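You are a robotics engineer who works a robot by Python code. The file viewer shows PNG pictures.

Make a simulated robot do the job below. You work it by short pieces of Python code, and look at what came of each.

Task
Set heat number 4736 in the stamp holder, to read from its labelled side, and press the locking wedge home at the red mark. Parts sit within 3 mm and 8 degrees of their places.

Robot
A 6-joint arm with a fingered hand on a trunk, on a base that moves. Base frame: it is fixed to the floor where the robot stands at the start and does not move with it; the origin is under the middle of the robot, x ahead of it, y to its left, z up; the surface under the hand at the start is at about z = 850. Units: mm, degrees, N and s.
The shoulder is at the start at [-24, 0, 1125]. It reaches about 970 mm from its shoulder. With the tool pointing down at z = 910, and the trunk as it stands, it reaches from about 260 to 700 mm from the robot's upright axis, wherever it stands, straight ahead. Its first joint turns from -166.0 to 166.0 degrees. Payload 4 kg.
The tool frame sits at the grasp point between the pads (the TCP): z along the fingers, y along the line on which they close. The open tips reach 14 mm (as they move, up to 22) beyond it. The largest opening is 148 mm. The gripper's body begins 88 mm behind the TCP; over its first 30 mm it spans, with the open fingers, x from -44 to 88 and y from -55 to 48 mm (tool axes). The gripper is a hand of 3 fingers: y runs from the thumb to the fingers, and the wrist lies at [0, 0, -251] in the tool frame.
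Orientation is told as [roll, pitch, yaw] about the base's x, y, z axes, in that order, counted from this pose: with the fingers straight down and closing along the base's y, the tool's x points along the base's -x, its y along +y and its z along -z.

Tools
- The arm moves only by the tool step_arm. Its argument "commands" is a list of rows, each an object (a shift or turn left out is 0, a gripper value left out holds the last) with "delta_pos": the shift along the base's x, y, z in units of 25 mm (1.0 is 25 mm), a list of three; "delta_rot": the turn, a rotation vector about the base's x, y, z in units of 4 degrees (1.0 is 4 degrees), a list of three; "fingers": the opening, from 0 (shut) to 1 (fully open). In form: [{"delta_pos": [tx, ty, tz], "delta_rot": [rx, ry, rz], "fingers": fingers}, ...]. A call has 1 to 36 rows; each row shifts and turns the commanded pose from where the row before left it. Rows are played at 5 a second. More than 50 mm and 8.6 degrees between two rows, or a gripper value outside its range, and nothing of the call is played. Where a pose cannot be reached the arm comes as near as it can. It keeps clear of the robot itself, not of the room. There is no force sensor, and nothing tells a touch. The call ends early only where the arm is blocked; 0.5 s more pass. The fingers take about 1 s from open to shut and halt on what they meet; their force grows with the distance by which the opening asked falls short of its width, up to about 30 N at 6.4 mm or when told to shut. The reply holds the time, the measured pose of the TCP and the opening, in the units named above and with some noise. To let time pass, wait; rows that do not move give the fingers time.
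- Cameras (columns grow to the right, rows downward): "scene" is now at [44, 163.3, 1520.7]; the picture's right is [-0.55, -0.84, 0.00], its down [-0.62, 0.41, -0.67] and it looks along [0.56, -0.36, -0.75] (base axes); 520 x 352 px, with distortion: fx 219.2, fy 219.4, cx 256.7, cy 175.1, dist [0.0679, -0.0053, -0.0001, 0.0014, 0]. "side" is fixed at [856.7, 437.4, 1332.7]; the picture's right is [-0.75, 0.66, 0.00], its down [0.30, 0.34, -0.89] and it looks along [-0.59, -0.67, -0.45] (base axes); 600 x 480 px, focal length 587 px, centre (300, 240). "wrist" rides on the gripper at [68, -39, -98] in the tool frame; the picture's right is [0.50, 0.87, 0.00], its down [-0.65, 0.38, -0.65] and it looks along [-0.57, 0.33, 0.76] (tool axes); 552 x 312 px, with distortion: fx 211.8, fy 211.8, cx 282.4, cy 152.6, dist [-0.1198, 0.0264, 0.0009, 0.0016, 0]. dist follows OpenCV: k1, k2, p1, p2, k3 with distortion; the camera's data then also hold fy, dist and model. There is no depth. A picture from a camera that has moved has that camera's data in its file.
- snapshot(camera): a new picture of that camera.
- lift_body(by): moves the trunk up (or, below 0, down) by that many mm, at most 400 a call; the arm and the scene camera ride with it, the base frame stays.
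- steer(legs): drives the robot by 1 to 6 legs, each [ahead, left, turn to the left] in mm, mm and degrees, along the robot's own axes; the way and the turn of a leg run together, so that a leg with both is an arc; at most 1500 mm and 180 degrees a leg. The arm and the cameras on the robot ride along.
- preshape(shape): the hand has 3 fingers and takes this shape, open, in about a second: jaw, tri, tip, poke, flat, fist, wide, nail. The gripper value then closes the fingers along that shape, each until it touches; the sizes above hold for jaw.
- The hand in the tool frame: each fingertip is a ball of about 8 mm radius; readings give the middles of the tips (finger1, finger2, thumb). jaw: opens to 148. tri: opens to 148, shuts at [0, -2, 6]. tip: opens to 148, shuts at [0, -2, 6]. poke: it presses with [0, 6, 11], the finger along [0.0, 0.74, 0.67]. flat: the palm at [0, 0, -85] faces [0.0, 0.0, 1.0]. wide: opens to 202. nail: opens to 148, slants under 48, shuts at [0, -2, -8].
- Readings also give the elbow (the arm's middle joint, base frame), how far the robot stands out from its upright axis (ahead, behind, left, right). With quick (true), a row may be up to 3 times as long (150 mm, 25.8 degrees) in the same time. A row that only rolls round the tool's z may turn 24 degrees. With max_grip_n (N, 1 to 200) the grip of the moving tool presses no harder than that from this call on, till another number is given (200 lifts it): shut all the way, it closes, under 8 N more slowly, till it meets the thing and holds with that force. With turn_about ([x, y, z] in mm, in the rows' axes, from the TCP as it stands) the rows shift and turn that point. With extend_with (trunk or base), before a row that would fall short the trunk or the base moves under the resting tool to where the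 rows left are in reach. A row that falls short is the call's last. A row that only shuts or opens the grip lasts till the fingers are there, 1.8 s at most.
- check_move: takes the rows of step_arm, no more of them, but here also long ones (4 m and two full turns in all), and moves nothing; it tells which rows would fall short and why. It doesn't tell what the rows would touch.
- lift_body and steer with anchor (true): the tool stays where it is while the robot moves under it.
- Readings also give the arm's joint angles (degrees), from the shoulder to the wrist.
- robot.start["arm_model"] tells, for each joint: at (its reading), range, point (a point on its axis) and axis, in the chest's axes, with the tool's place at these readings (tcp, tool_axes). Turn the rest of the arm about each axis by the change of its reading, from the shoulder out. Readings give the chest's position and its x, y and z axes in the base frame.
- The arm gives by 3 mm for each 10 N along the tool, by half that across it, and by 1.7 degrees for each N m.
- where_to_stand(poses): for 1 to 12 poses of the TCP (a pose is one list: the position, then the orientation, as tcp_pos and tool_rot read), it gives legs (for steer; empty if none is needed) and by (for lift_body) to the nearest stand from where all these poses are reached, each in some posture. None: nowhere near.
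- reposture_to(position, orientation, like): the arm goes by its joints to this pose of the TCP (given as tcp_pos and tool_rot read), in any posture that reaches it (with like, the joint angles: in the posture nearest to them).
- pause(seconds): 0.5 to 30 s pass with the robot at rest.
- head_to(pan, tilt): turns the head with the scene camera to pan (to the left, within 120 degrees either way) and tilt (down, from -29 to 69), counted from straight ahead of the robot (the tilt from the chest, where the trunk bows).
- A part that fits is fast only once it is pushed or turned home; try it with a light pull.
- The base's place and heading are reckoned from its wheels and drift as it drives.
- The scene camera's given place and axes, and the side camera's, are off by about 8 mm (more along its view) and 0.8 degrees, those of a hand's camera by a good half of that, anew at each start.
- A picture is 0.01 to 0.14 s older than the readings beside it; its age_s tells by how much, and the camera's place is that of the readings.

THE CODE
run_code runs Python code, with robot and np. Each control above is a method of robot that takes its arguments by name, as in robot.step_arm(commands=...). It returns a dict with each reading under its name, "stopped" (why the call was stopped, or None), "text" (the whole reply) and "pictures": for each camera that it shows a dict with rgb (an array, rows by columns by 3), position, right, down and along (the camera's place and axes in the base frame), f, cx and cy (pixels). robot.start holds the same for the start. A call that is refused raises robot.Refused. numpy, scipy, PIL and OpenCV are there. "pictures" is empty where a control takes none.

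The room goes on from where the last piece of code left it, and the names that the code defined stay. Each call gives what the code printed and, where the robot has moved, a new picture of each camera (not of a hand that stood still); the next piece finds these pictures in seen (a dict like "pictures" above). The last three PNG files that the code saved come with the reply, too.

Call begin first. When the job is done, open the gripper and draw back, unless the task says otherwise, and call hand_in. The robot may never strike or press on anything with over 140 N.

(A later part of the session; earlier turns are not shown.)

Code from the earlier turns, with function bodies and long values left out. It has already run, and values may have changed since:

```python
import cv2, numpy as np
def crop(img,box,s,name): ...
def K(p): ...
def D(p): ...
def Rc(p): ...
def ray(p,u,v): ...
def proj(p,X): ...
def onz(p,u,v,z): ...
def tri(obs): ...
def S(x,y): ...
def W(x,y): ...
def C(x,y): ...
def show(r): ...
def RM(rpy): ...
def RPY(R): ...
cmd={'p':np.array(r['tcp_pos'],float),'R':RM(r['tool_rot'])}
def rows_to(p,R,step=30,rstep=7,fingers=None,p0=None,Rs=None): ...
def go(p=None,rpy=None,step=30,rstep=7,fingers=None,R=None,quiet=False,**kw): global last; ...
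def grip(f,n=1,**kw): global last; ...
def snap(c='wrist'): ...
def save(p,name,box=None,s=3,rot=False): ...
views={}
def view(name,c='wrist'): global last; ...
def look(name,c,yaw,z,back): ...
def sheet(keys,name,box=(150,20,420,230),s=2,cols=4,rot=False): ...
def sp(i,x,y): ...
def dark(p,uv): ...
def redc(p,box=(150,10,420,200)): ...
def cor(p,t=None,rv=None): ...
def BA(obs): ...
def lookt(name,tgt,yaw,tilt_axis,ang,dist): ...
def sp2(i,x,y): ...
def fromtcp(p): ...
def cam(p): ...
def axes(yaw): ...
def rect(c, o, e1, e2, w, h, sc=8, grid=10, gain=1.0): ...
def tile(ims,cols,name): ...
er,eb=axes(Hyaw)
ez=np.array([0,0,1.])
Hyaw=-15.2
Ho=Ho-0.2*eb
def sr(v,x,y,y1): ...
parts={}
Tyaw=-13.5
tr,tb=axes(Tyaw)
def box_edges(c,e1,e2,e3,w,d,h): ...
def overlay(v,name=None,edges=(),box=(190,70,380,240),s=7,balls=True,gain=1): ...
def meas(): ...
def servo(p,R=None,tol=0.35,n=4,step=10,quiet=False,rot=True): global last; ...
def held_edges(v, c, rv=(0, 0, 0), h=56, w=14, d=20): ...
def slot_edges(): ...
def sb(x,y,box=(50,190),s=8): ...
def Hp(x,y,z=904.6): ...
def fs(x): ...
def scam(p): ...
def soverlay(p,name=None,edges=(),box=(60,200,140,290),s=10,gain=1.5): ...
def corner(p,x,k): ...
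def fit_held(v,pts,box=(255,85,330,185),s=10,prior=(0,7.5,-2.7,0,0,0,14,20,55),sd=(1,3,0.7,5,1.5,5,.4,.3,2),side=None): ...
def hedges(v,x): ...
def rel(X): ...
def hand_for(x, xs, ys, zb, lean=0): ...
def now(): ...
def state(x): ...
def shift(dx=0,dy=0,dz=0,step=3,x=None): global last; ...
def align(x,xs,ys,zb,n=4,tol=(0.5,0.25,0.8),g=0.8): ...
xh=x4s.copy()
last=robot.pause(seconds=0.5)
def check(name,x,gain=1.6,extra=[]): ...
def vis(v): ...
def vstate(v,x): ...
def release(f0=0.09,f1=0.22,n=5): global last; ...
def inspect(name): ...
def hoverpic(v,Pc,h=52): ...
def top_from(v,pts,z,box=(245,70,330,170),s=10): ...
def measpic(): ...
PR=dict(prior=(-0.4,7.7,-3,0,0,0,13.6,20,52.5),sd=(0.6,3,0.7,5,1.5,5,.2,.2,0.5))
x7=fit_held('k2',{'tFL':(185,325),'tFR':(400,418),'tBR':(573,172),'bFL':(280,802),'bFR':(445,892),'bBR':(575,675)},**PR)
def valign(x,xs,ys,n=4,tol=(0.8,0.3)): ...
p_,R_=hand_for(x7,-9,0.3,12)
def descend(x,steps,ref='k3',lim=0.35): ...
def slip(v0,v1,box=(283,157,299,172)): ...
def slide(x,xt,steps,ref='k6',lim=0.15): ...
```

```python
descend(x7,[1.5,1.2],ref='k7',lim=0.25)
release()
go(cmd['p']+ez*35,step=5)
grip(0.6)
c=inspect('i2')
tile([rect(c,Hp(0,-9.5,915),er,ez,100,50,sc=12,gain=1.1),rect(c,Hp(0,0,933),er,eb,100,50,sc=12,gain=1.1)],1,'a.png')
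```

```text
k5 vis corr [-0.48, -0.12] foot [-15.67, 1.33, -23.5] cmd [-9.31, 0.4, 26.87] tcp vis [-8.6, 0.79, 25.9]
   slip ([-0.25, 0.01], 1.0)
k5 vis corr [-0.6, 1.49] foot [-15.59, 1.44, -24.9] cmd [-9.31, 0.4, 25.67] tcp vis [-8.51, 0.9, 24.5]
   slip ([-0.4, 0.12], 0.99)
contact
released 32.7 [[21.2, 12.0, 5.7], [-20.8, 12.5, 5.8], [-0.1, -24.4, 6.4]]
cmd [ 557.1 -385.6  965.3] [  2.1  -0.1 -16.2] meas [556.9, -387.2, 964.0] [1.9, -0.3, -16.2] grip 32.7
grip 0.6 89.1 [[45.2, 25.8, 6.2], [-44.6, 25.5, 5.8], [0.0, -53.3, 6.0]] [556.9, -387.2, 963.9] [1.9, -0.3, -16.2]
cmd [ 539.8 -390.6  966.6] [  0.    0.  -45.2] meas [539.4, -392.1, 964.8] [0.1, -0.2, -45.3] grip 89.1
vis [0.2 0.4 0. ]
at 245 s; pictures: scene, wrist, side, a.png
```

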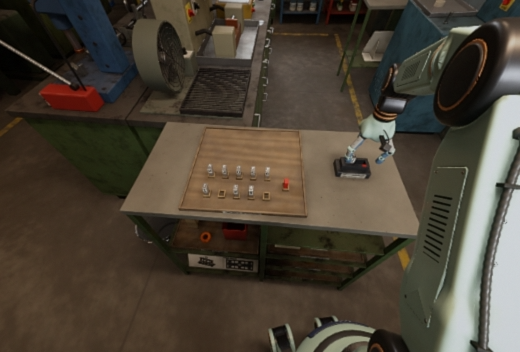

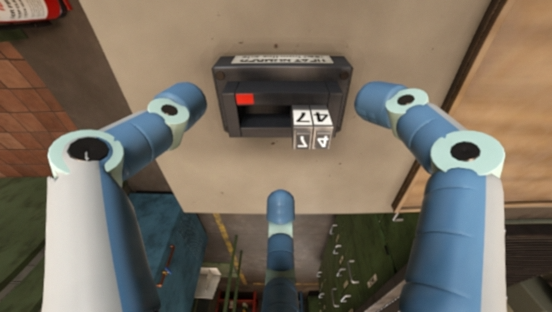

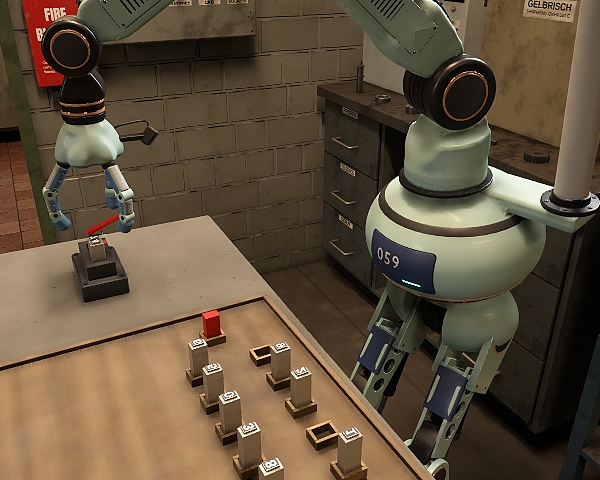

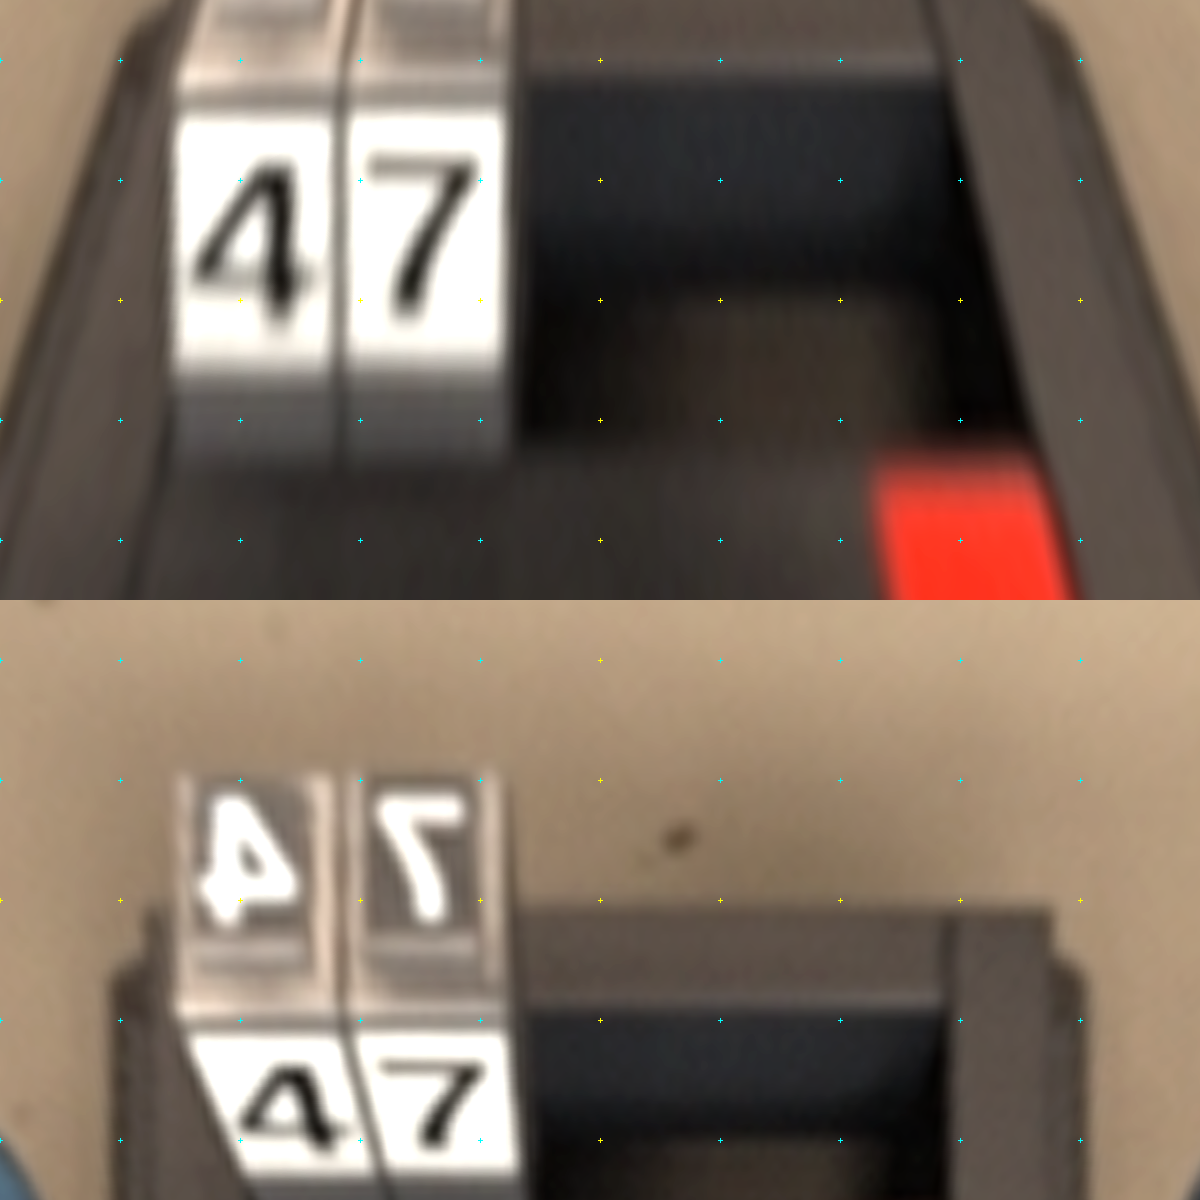

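```python
go(cmd['p']+ez*25)
P3=parts['3'].copy(); P3[2]=912
go(P3+ez*75,[0,0,Tyaw],fingers=0.21,step=35)
go(P3+ez*21+np.array([0.5,0.3,1]),step=8)
view('g'); print(last['fingertips'])
hoverpic('g',P3)
soverlay(snap('side'),'b.png',box_edges(P3,tr,tb,ez,13.6,20,52)[:4],box=(200,370,310,480),s=8,gain=1.2);
```

```text
cmd [ 539.8 -390.6  991.6] [  0.    0.  -45.2] meas [540.0, -391.1, 989.6] [0.1, -0.3, -45.0] grip 89.1
cmd [604.3  78.1 987. ] [  0.    0.  -13.5] meas [603.7, 77.2, 987.7] [0.0, 0.1, -13.7] grip 29.8
cmd [604.8  78.4 934. ] [  0.    0.  -13.5] meas [604.5, 78.2, 932.9] [0.1, 0.0, -13.7] grip 29.8
[[20.1, 10.9, 5.5], [-19.6, 10.8, 5.2], [0.4, -24.2, 6.3]]
at 252 s; pictures: scene, wrist, side, a.png, b.png
```

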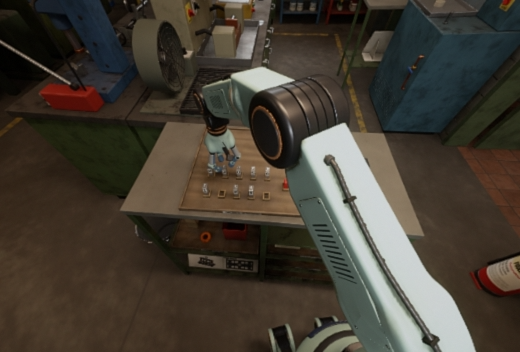

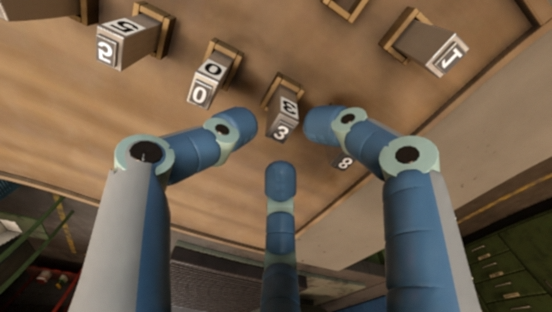

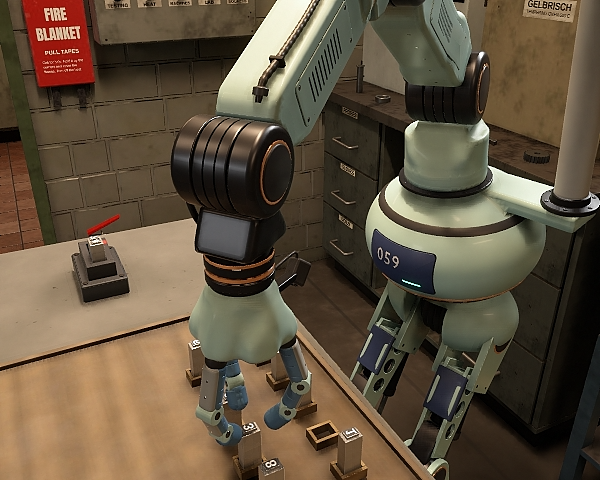

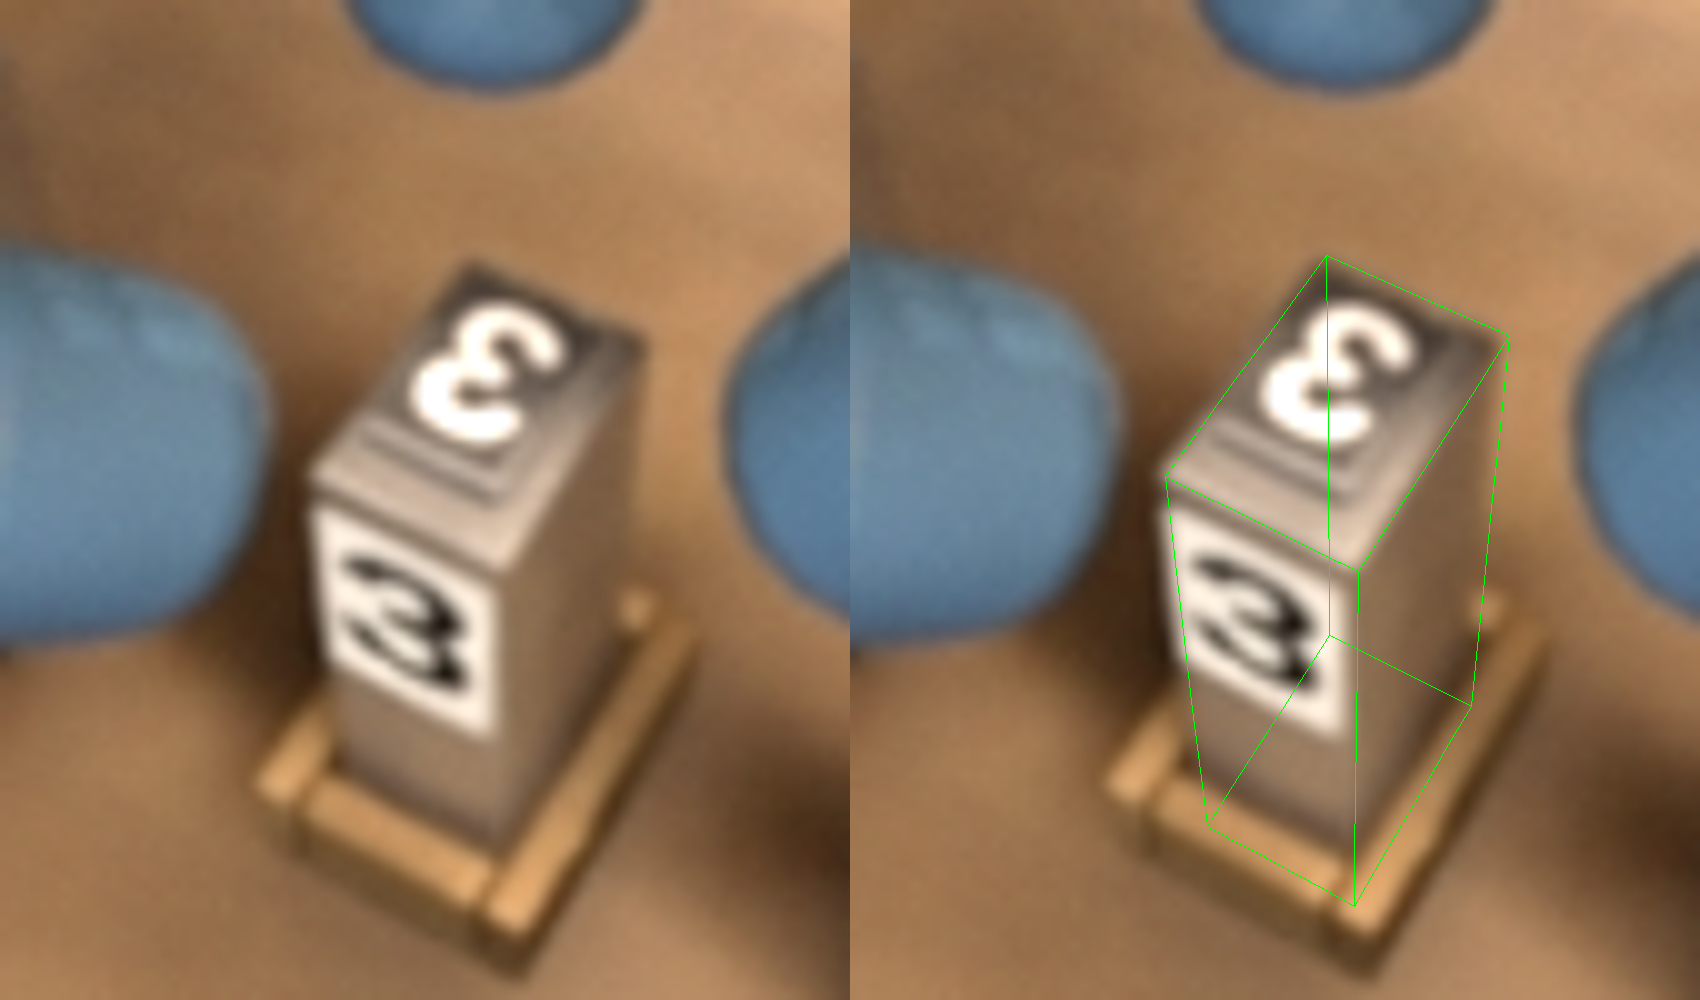

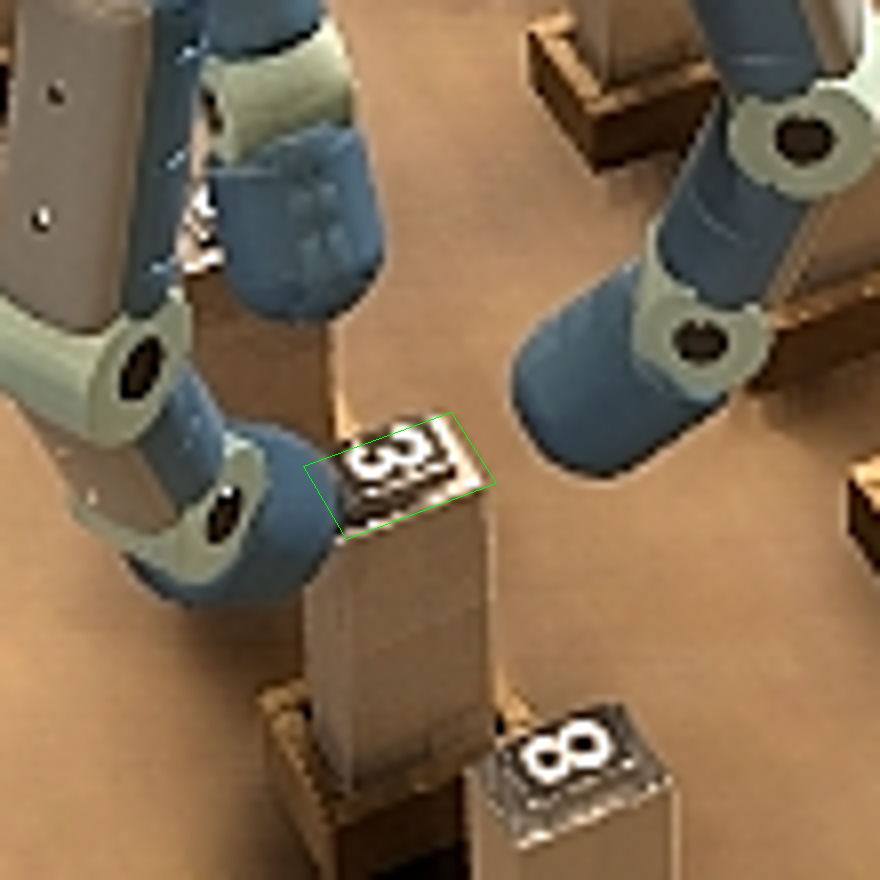

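```python
c3,d=top_from('g',{'tFL':(310,477),'tFR':(505,577),'tBR':(650,340)},911.7)
go(cmd['p']+np.r_[d[:2],0],step=2); go(cmd['p']+ez*(d[2]-1.8),step=4)
view('g0')
grip(0.175)
go(cmd['p']+tr*5.0,step=1.5); view('g1'); print(last['fingertips'])
grip(0,max_grip_n=7); view('g2'); print(last['fingertips'])
tile([overlay(k,None,box_edges(c3,tr,tb,ez,13.6,20,52)[:4],box=(160,60,340,190),s=5,balls=False) for k in ('g0','g1','g2')],2,'a.png')
```

```text
centre [604.1  78.4 911.7] rel tcp right,back,up [-0.62, -0.43, -21.5] spread [0.1 0.2 0. ]
cmd [604.6  79.1 934. ] [  0.    0.  -13.5] meas [604.6, 78.7, 933.3] [0.3, 0.0, -13.7] grip 29.8
cmd [604.6  79.1 910.7] [  0.    0.  -13.5] meas [604.2, 77.2, 908.6] [0.3, 0.0, -13.7] grip 29.8
grip 0.175 26.1 [[17.1, 10.0, 6.3], [-17.9, 10.2, 6.2], [-0.4, -21.1, 5.9]] [603.6, 76.9, 909.8] [0.3, 0.0, -13.7]
cmd [603.4  74.3 910.7] [  0.    0.  -13.5] meas [603.2, 73.0, 909.9] [0.3, 0.0, -13.7] grip 24.5
[[18.0, 11.6, 6.3], [-17.9, 10.7, 6.4], [-0.4, -21.1, 5.9]]
grip 0 12.2 [[15.9, 7.9, 5.3], [-16.1, 8.1, 4.9], [-0.5, -7.8, 4.9]] [603.2, 73.1, 909.4] [0.2, 0.0, -13.7]
[[15.9, 7.9, 5.3], [-15.8, 9.2, 5.9], [-0.5, -7.8, 4.9]]
at 259 s; pictures: scene, wrist, side, a.png
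```

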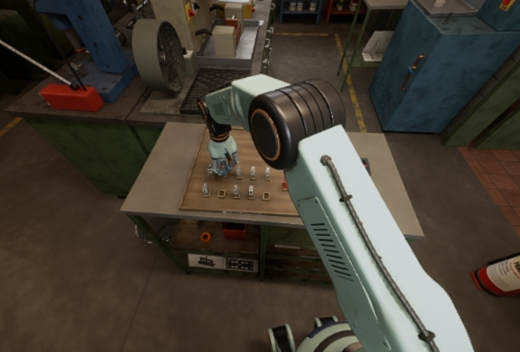

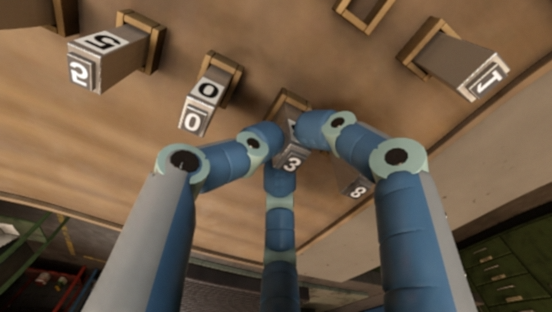

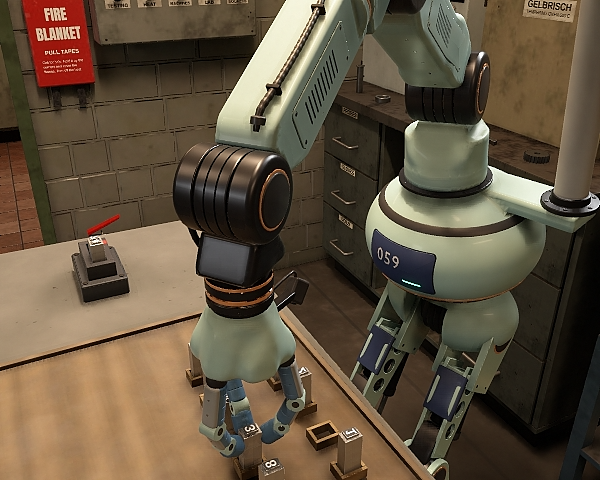

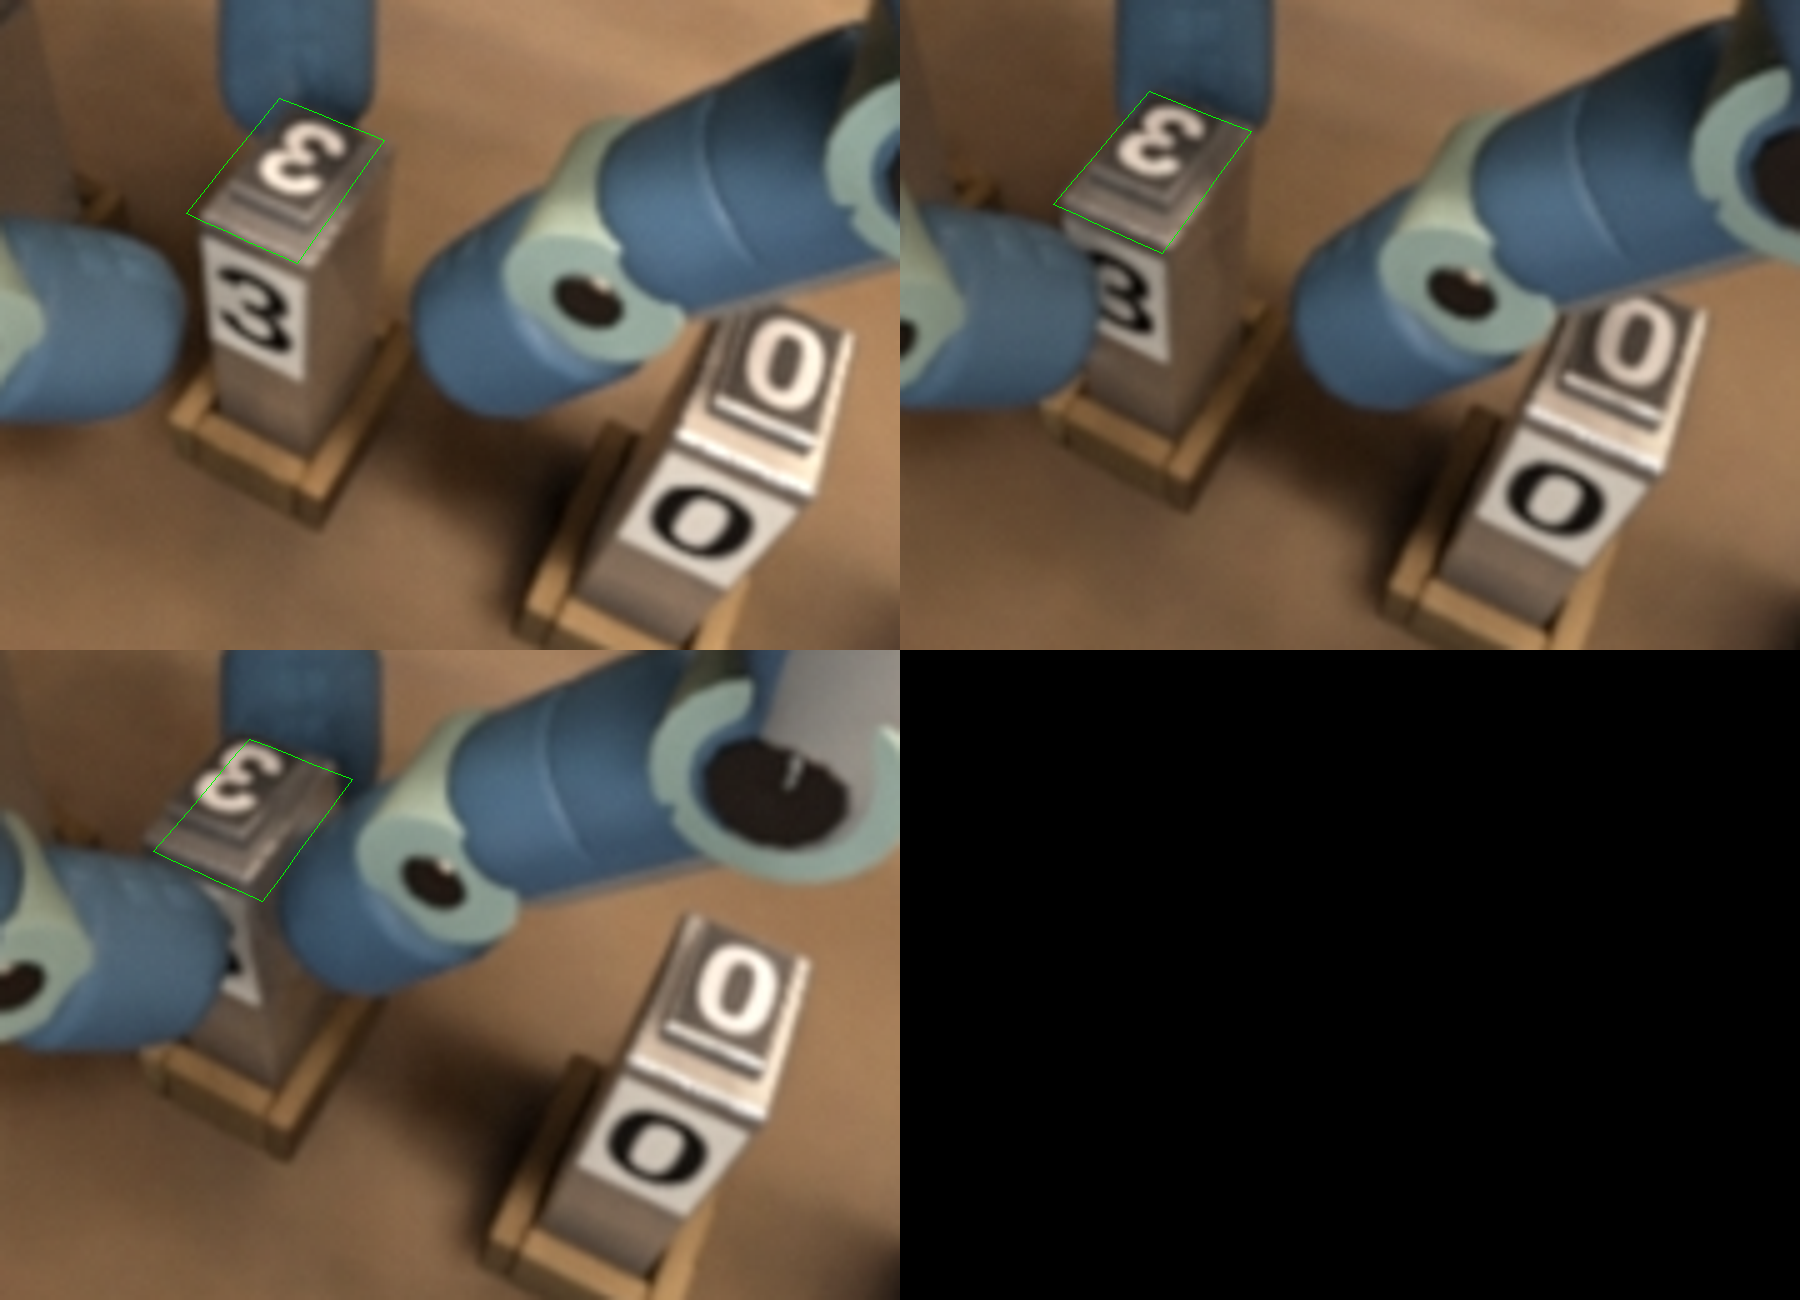

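```python
go(cmd['p']+ez*20,step=4); go(cmd['p']+ez*68,step=12)
view('g3'); print(slip('g2','g3'))
go([525,-300,1002],[0,0,Hyaw],step=25)
view('k1'); views['k1s']=snap('side')
go(Ho+er*(20)+ez*97,step=15); go(Ho+er*(20)+ez*68,step=8)
view('k2'); views['k2s']=snap('side'); print(slip('g2','k2'))
measpic()
```

```text
cmd [603.4  74.3 930.7] [  0.    0.  -13.5] meas [602.9, 73.4, 929.6] [0.3, 0.0, -13.7] grip 12.7
cmd [603.4  74.3 998.7] [  0.    0.  -13.5] meas [602.3, 73.3, 997.6] [0.3, 0.0, -13.7] grip 12.0
([-0.24, -0.19], 0.99)
cmd [ 525. -300. 1002.] [  0.    0.  -15.2] meas [525.1, -300.4, 1000.2] [-0.1, 0.0, -15.2] grip 12.9
cmd [ 549.  -413.8 1001.6] [  0.    0.  -15.2] meas [547.5, -415.2, 1000.2] [-0.3, 0.0, -15.3] grip 12.9
cmd [ 549.  -413.8  972.6] [  0.    0.  -15.2] meas [548.2, -414.4, 972.7] [-0.3, 0.0, -15.3] grip 12.9
([-0.32, 0.01], 0.97)
at 270 s; pictures: scene, wrist, side, a.png, b.png
```

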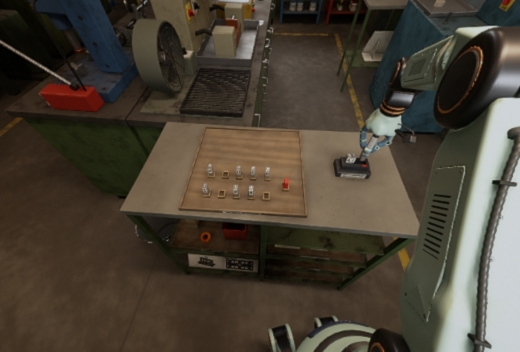

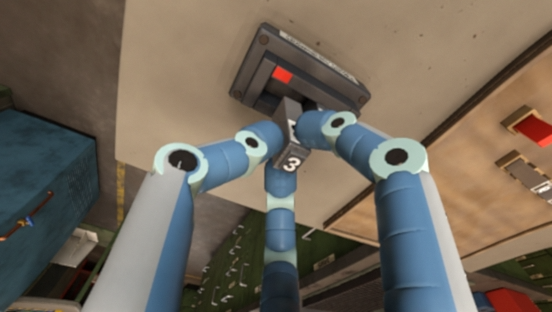

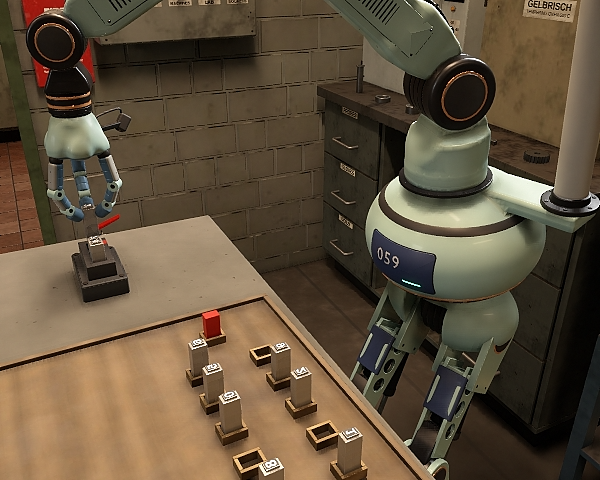

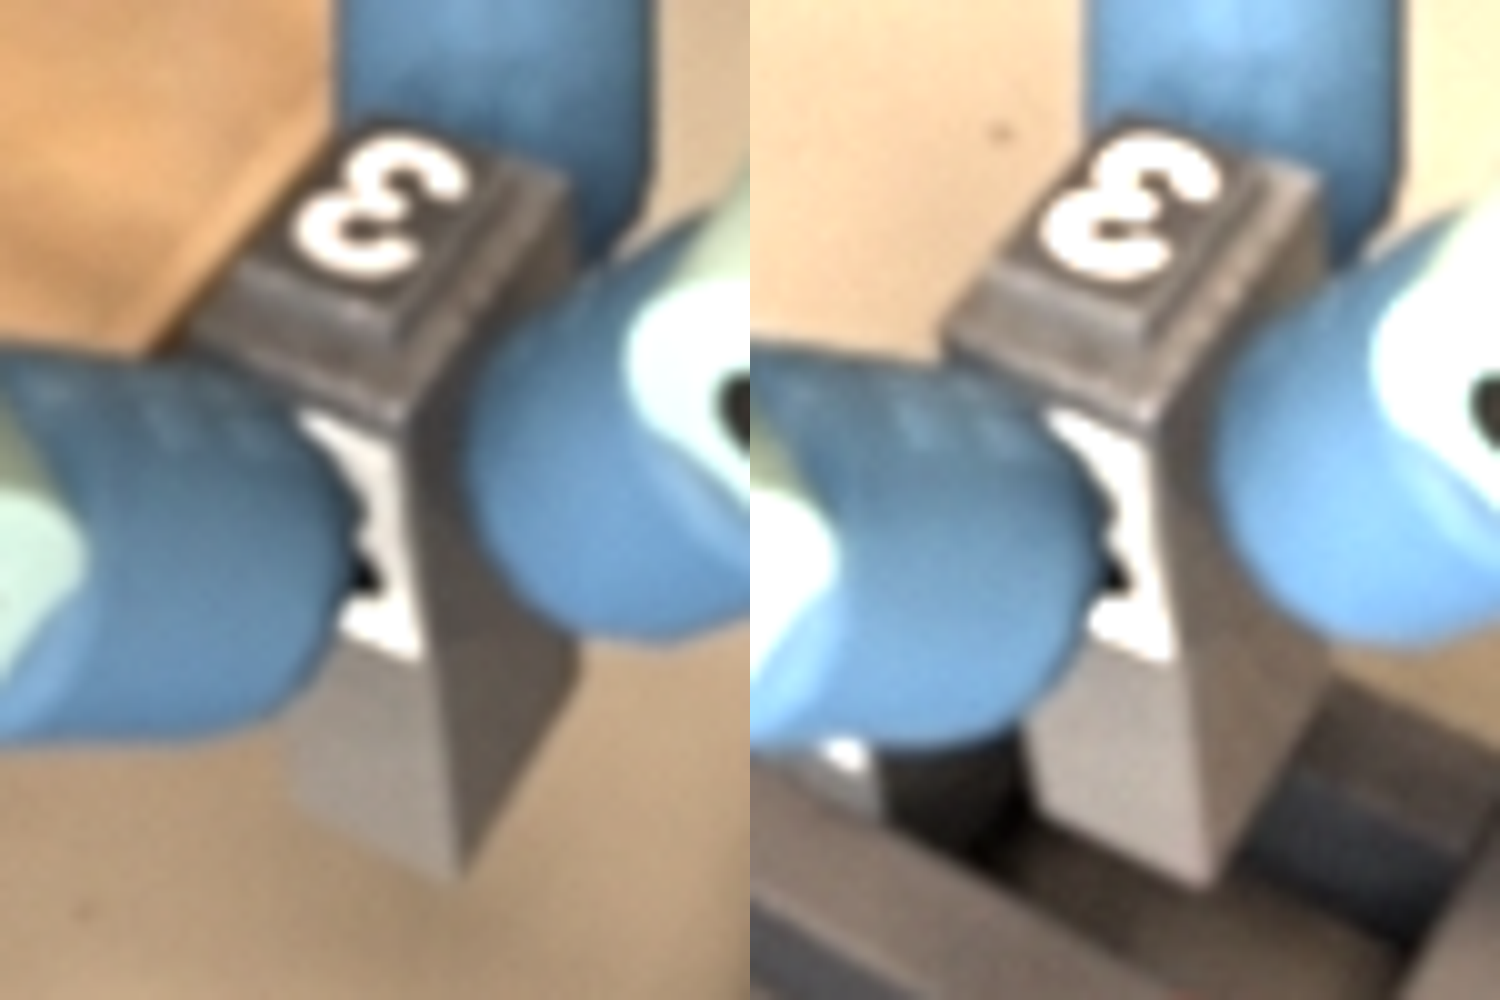

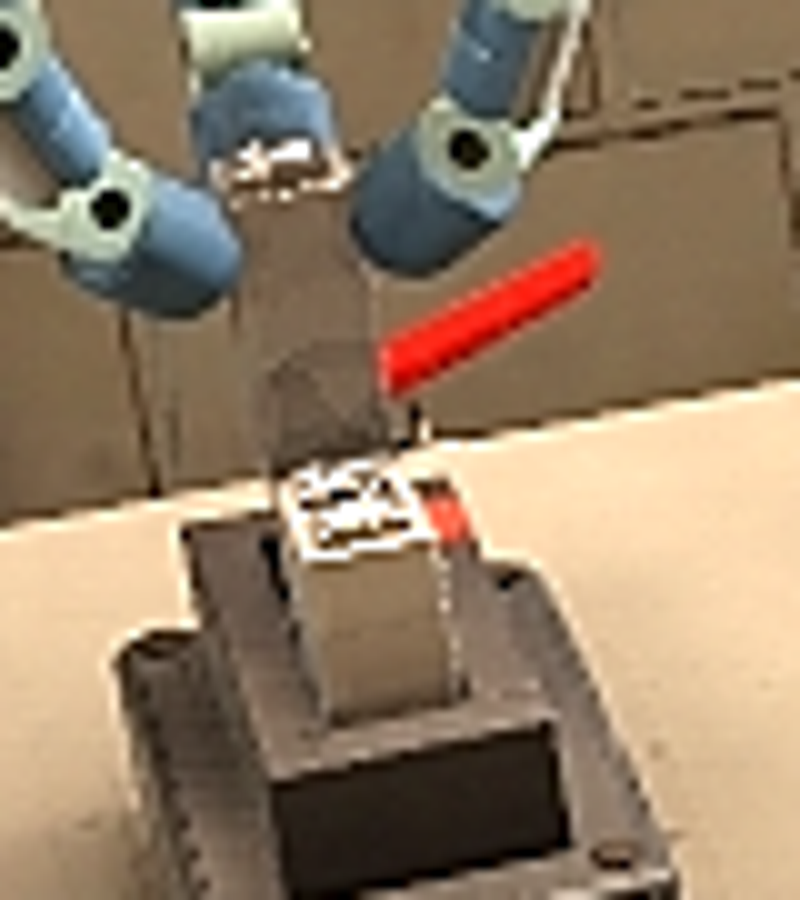

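```python
x3=fit_held('k2',{'tFL':(188,331),'tFR':(402,424),'tBR':(575,178),'bFL':(290,808),'bFR':(457,893),'bBR':(584,675)},**PR)
p_,R_=hand_for(x3,5,0.3,12); go(p_,R=R_,step=5); 
shift(dz=-8,step=2)
valign(x3,5,0.9,n=3,tol=(1.5,0.45))
check('k3',x3)
```

```text
pose [-0.11, 7.17, -2.67, 2.65, -0.32, -1.06, 13.61, 19.99, 52.5] res px [0.3, -0.2, -0.1, 0.3, -0.3, -0.0, -0.2, -0.2, 0.2, 0.4, 0.0, -0.1]
cmd [ 551.2 -406.1  966.1] [  2.6   0.3 -16.3] meas [551.1, -407.9, 964.8] [2.5, 0.2, -16.6] grip 12.9
k vis corr [-3.17, 0.66] foot [3.74, 1.3, 2.37] cmd [12.04, 0.05, 53.5] tcp vis [10.56, 0.89, 51.9]
at 274 s; pictures: scene, wrist, side, a.png, b.png
```

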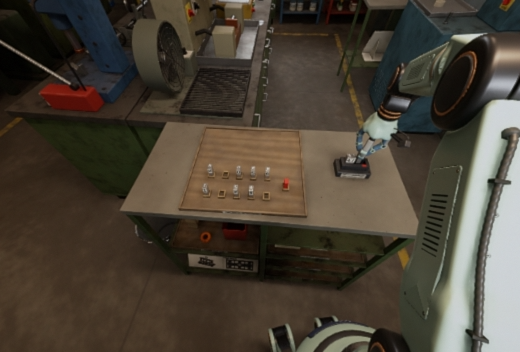

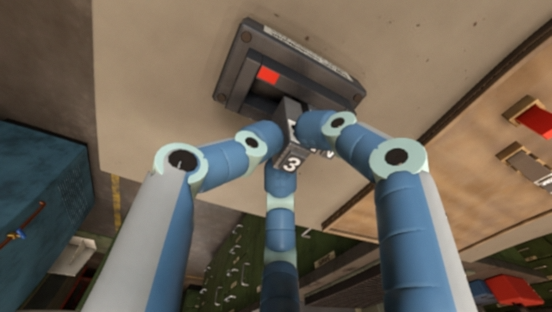

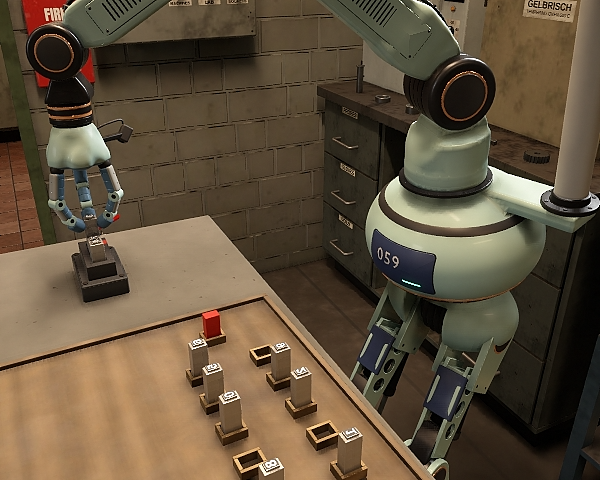

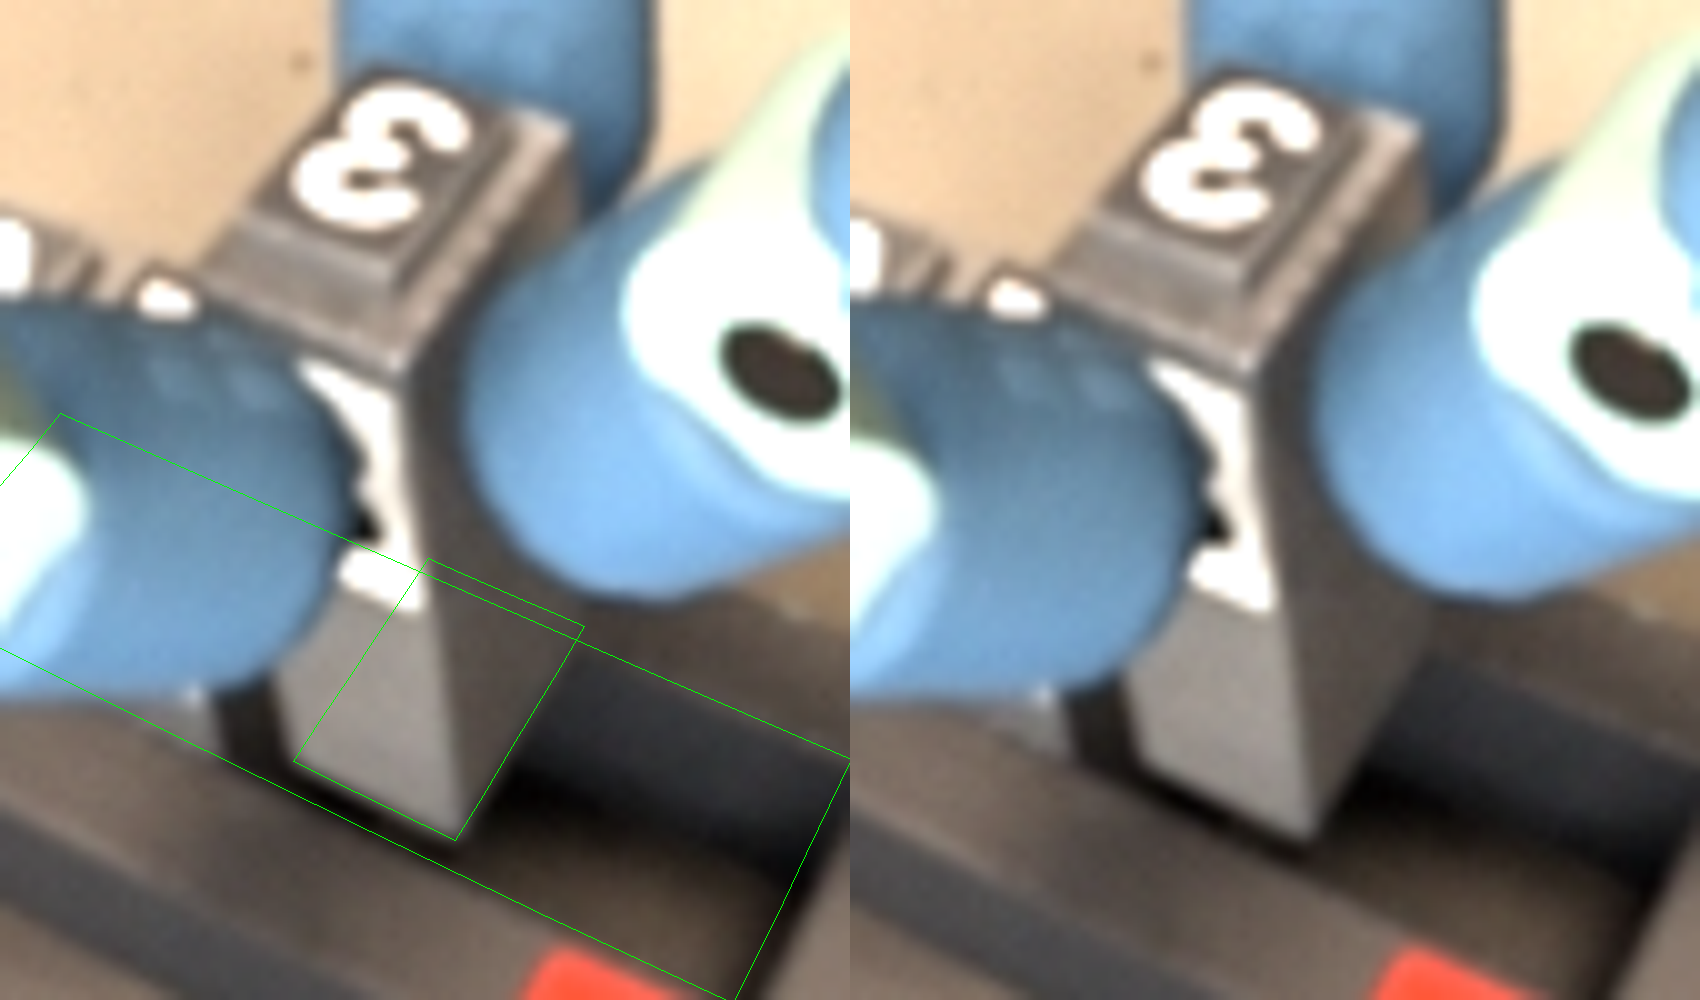

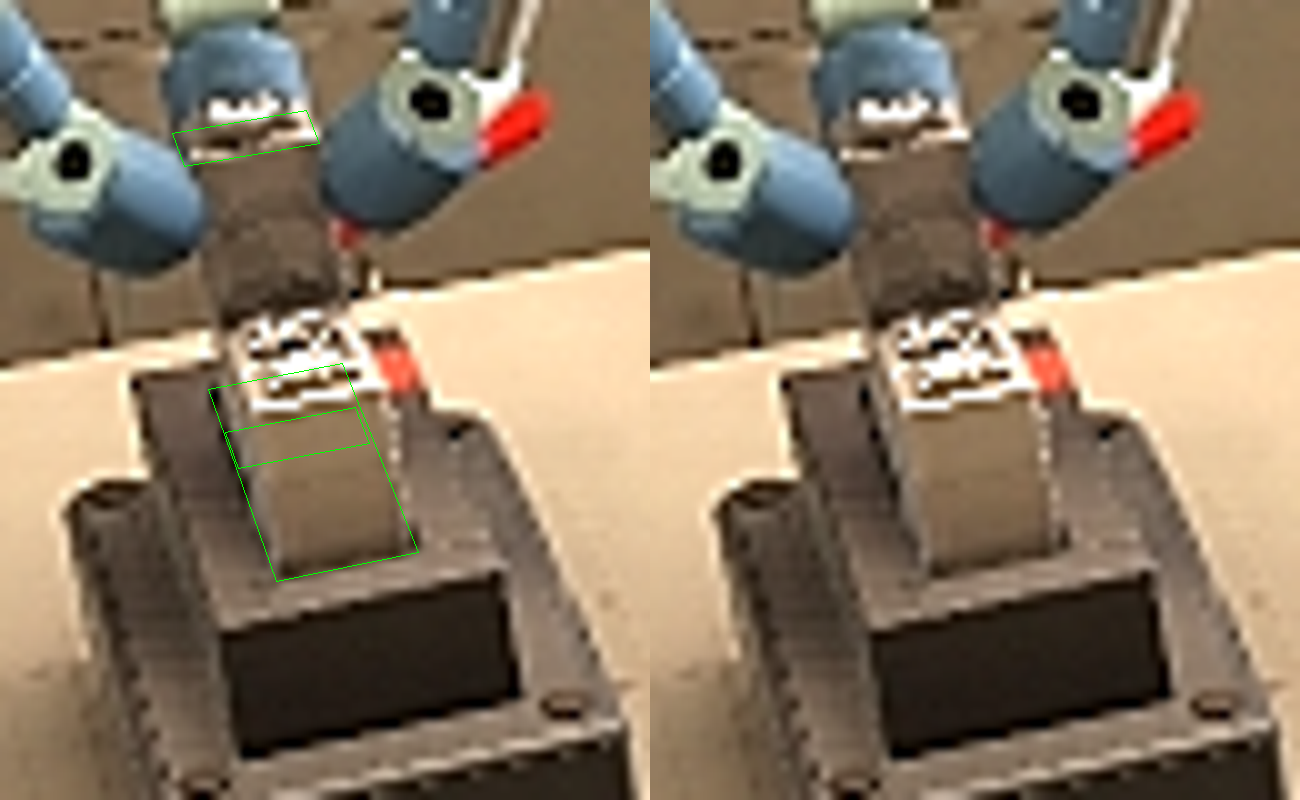

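```python
ok=descend(x3,[3,3,3,7,7,2])
view('k6')
if ok: slide(x3,-1.2,[2.5,1.2,0.8,0.7,0.6,0.6])
check('k7',x3)
```

```text
k5 vis corr [0.16, 1.35] foot [5.81, 0.5, -0.33] cmd [12.04, 0.05, 50.5] tcp vis [12.63, 0.09, 49.2]
   slip ([0.01, 0.0], 1.0)
k5 vis corr [-0.68, 0.55] foot [5.86, 0.67, -3.23] cmd [12.04, 0.05, 47.5] tcp vis [12.68, 0.26, 46.3]
   slip ([-0.0, -0.01], 1.0)
k5 vis corr [-1.66, 1.98] foot [5.47, 1.02, -6.83] cmd [12.04, 0.05, 44.5] tcp vis [12.29, 0.61, 42.7]
   slip ([-0.01, -0.01], 1.0)
k5 vis corr [-3.89, -0.33] foot [3.27, 0.89, -12.83] cmd [12.04, 0.05, 37.5] tcp vis [10.09, 0.48, 36.7]
   slip ([-0.39, 0.38], 0.99)
contact
at 282 s; pictures: scene, wrist, side, a.png, b.png
```

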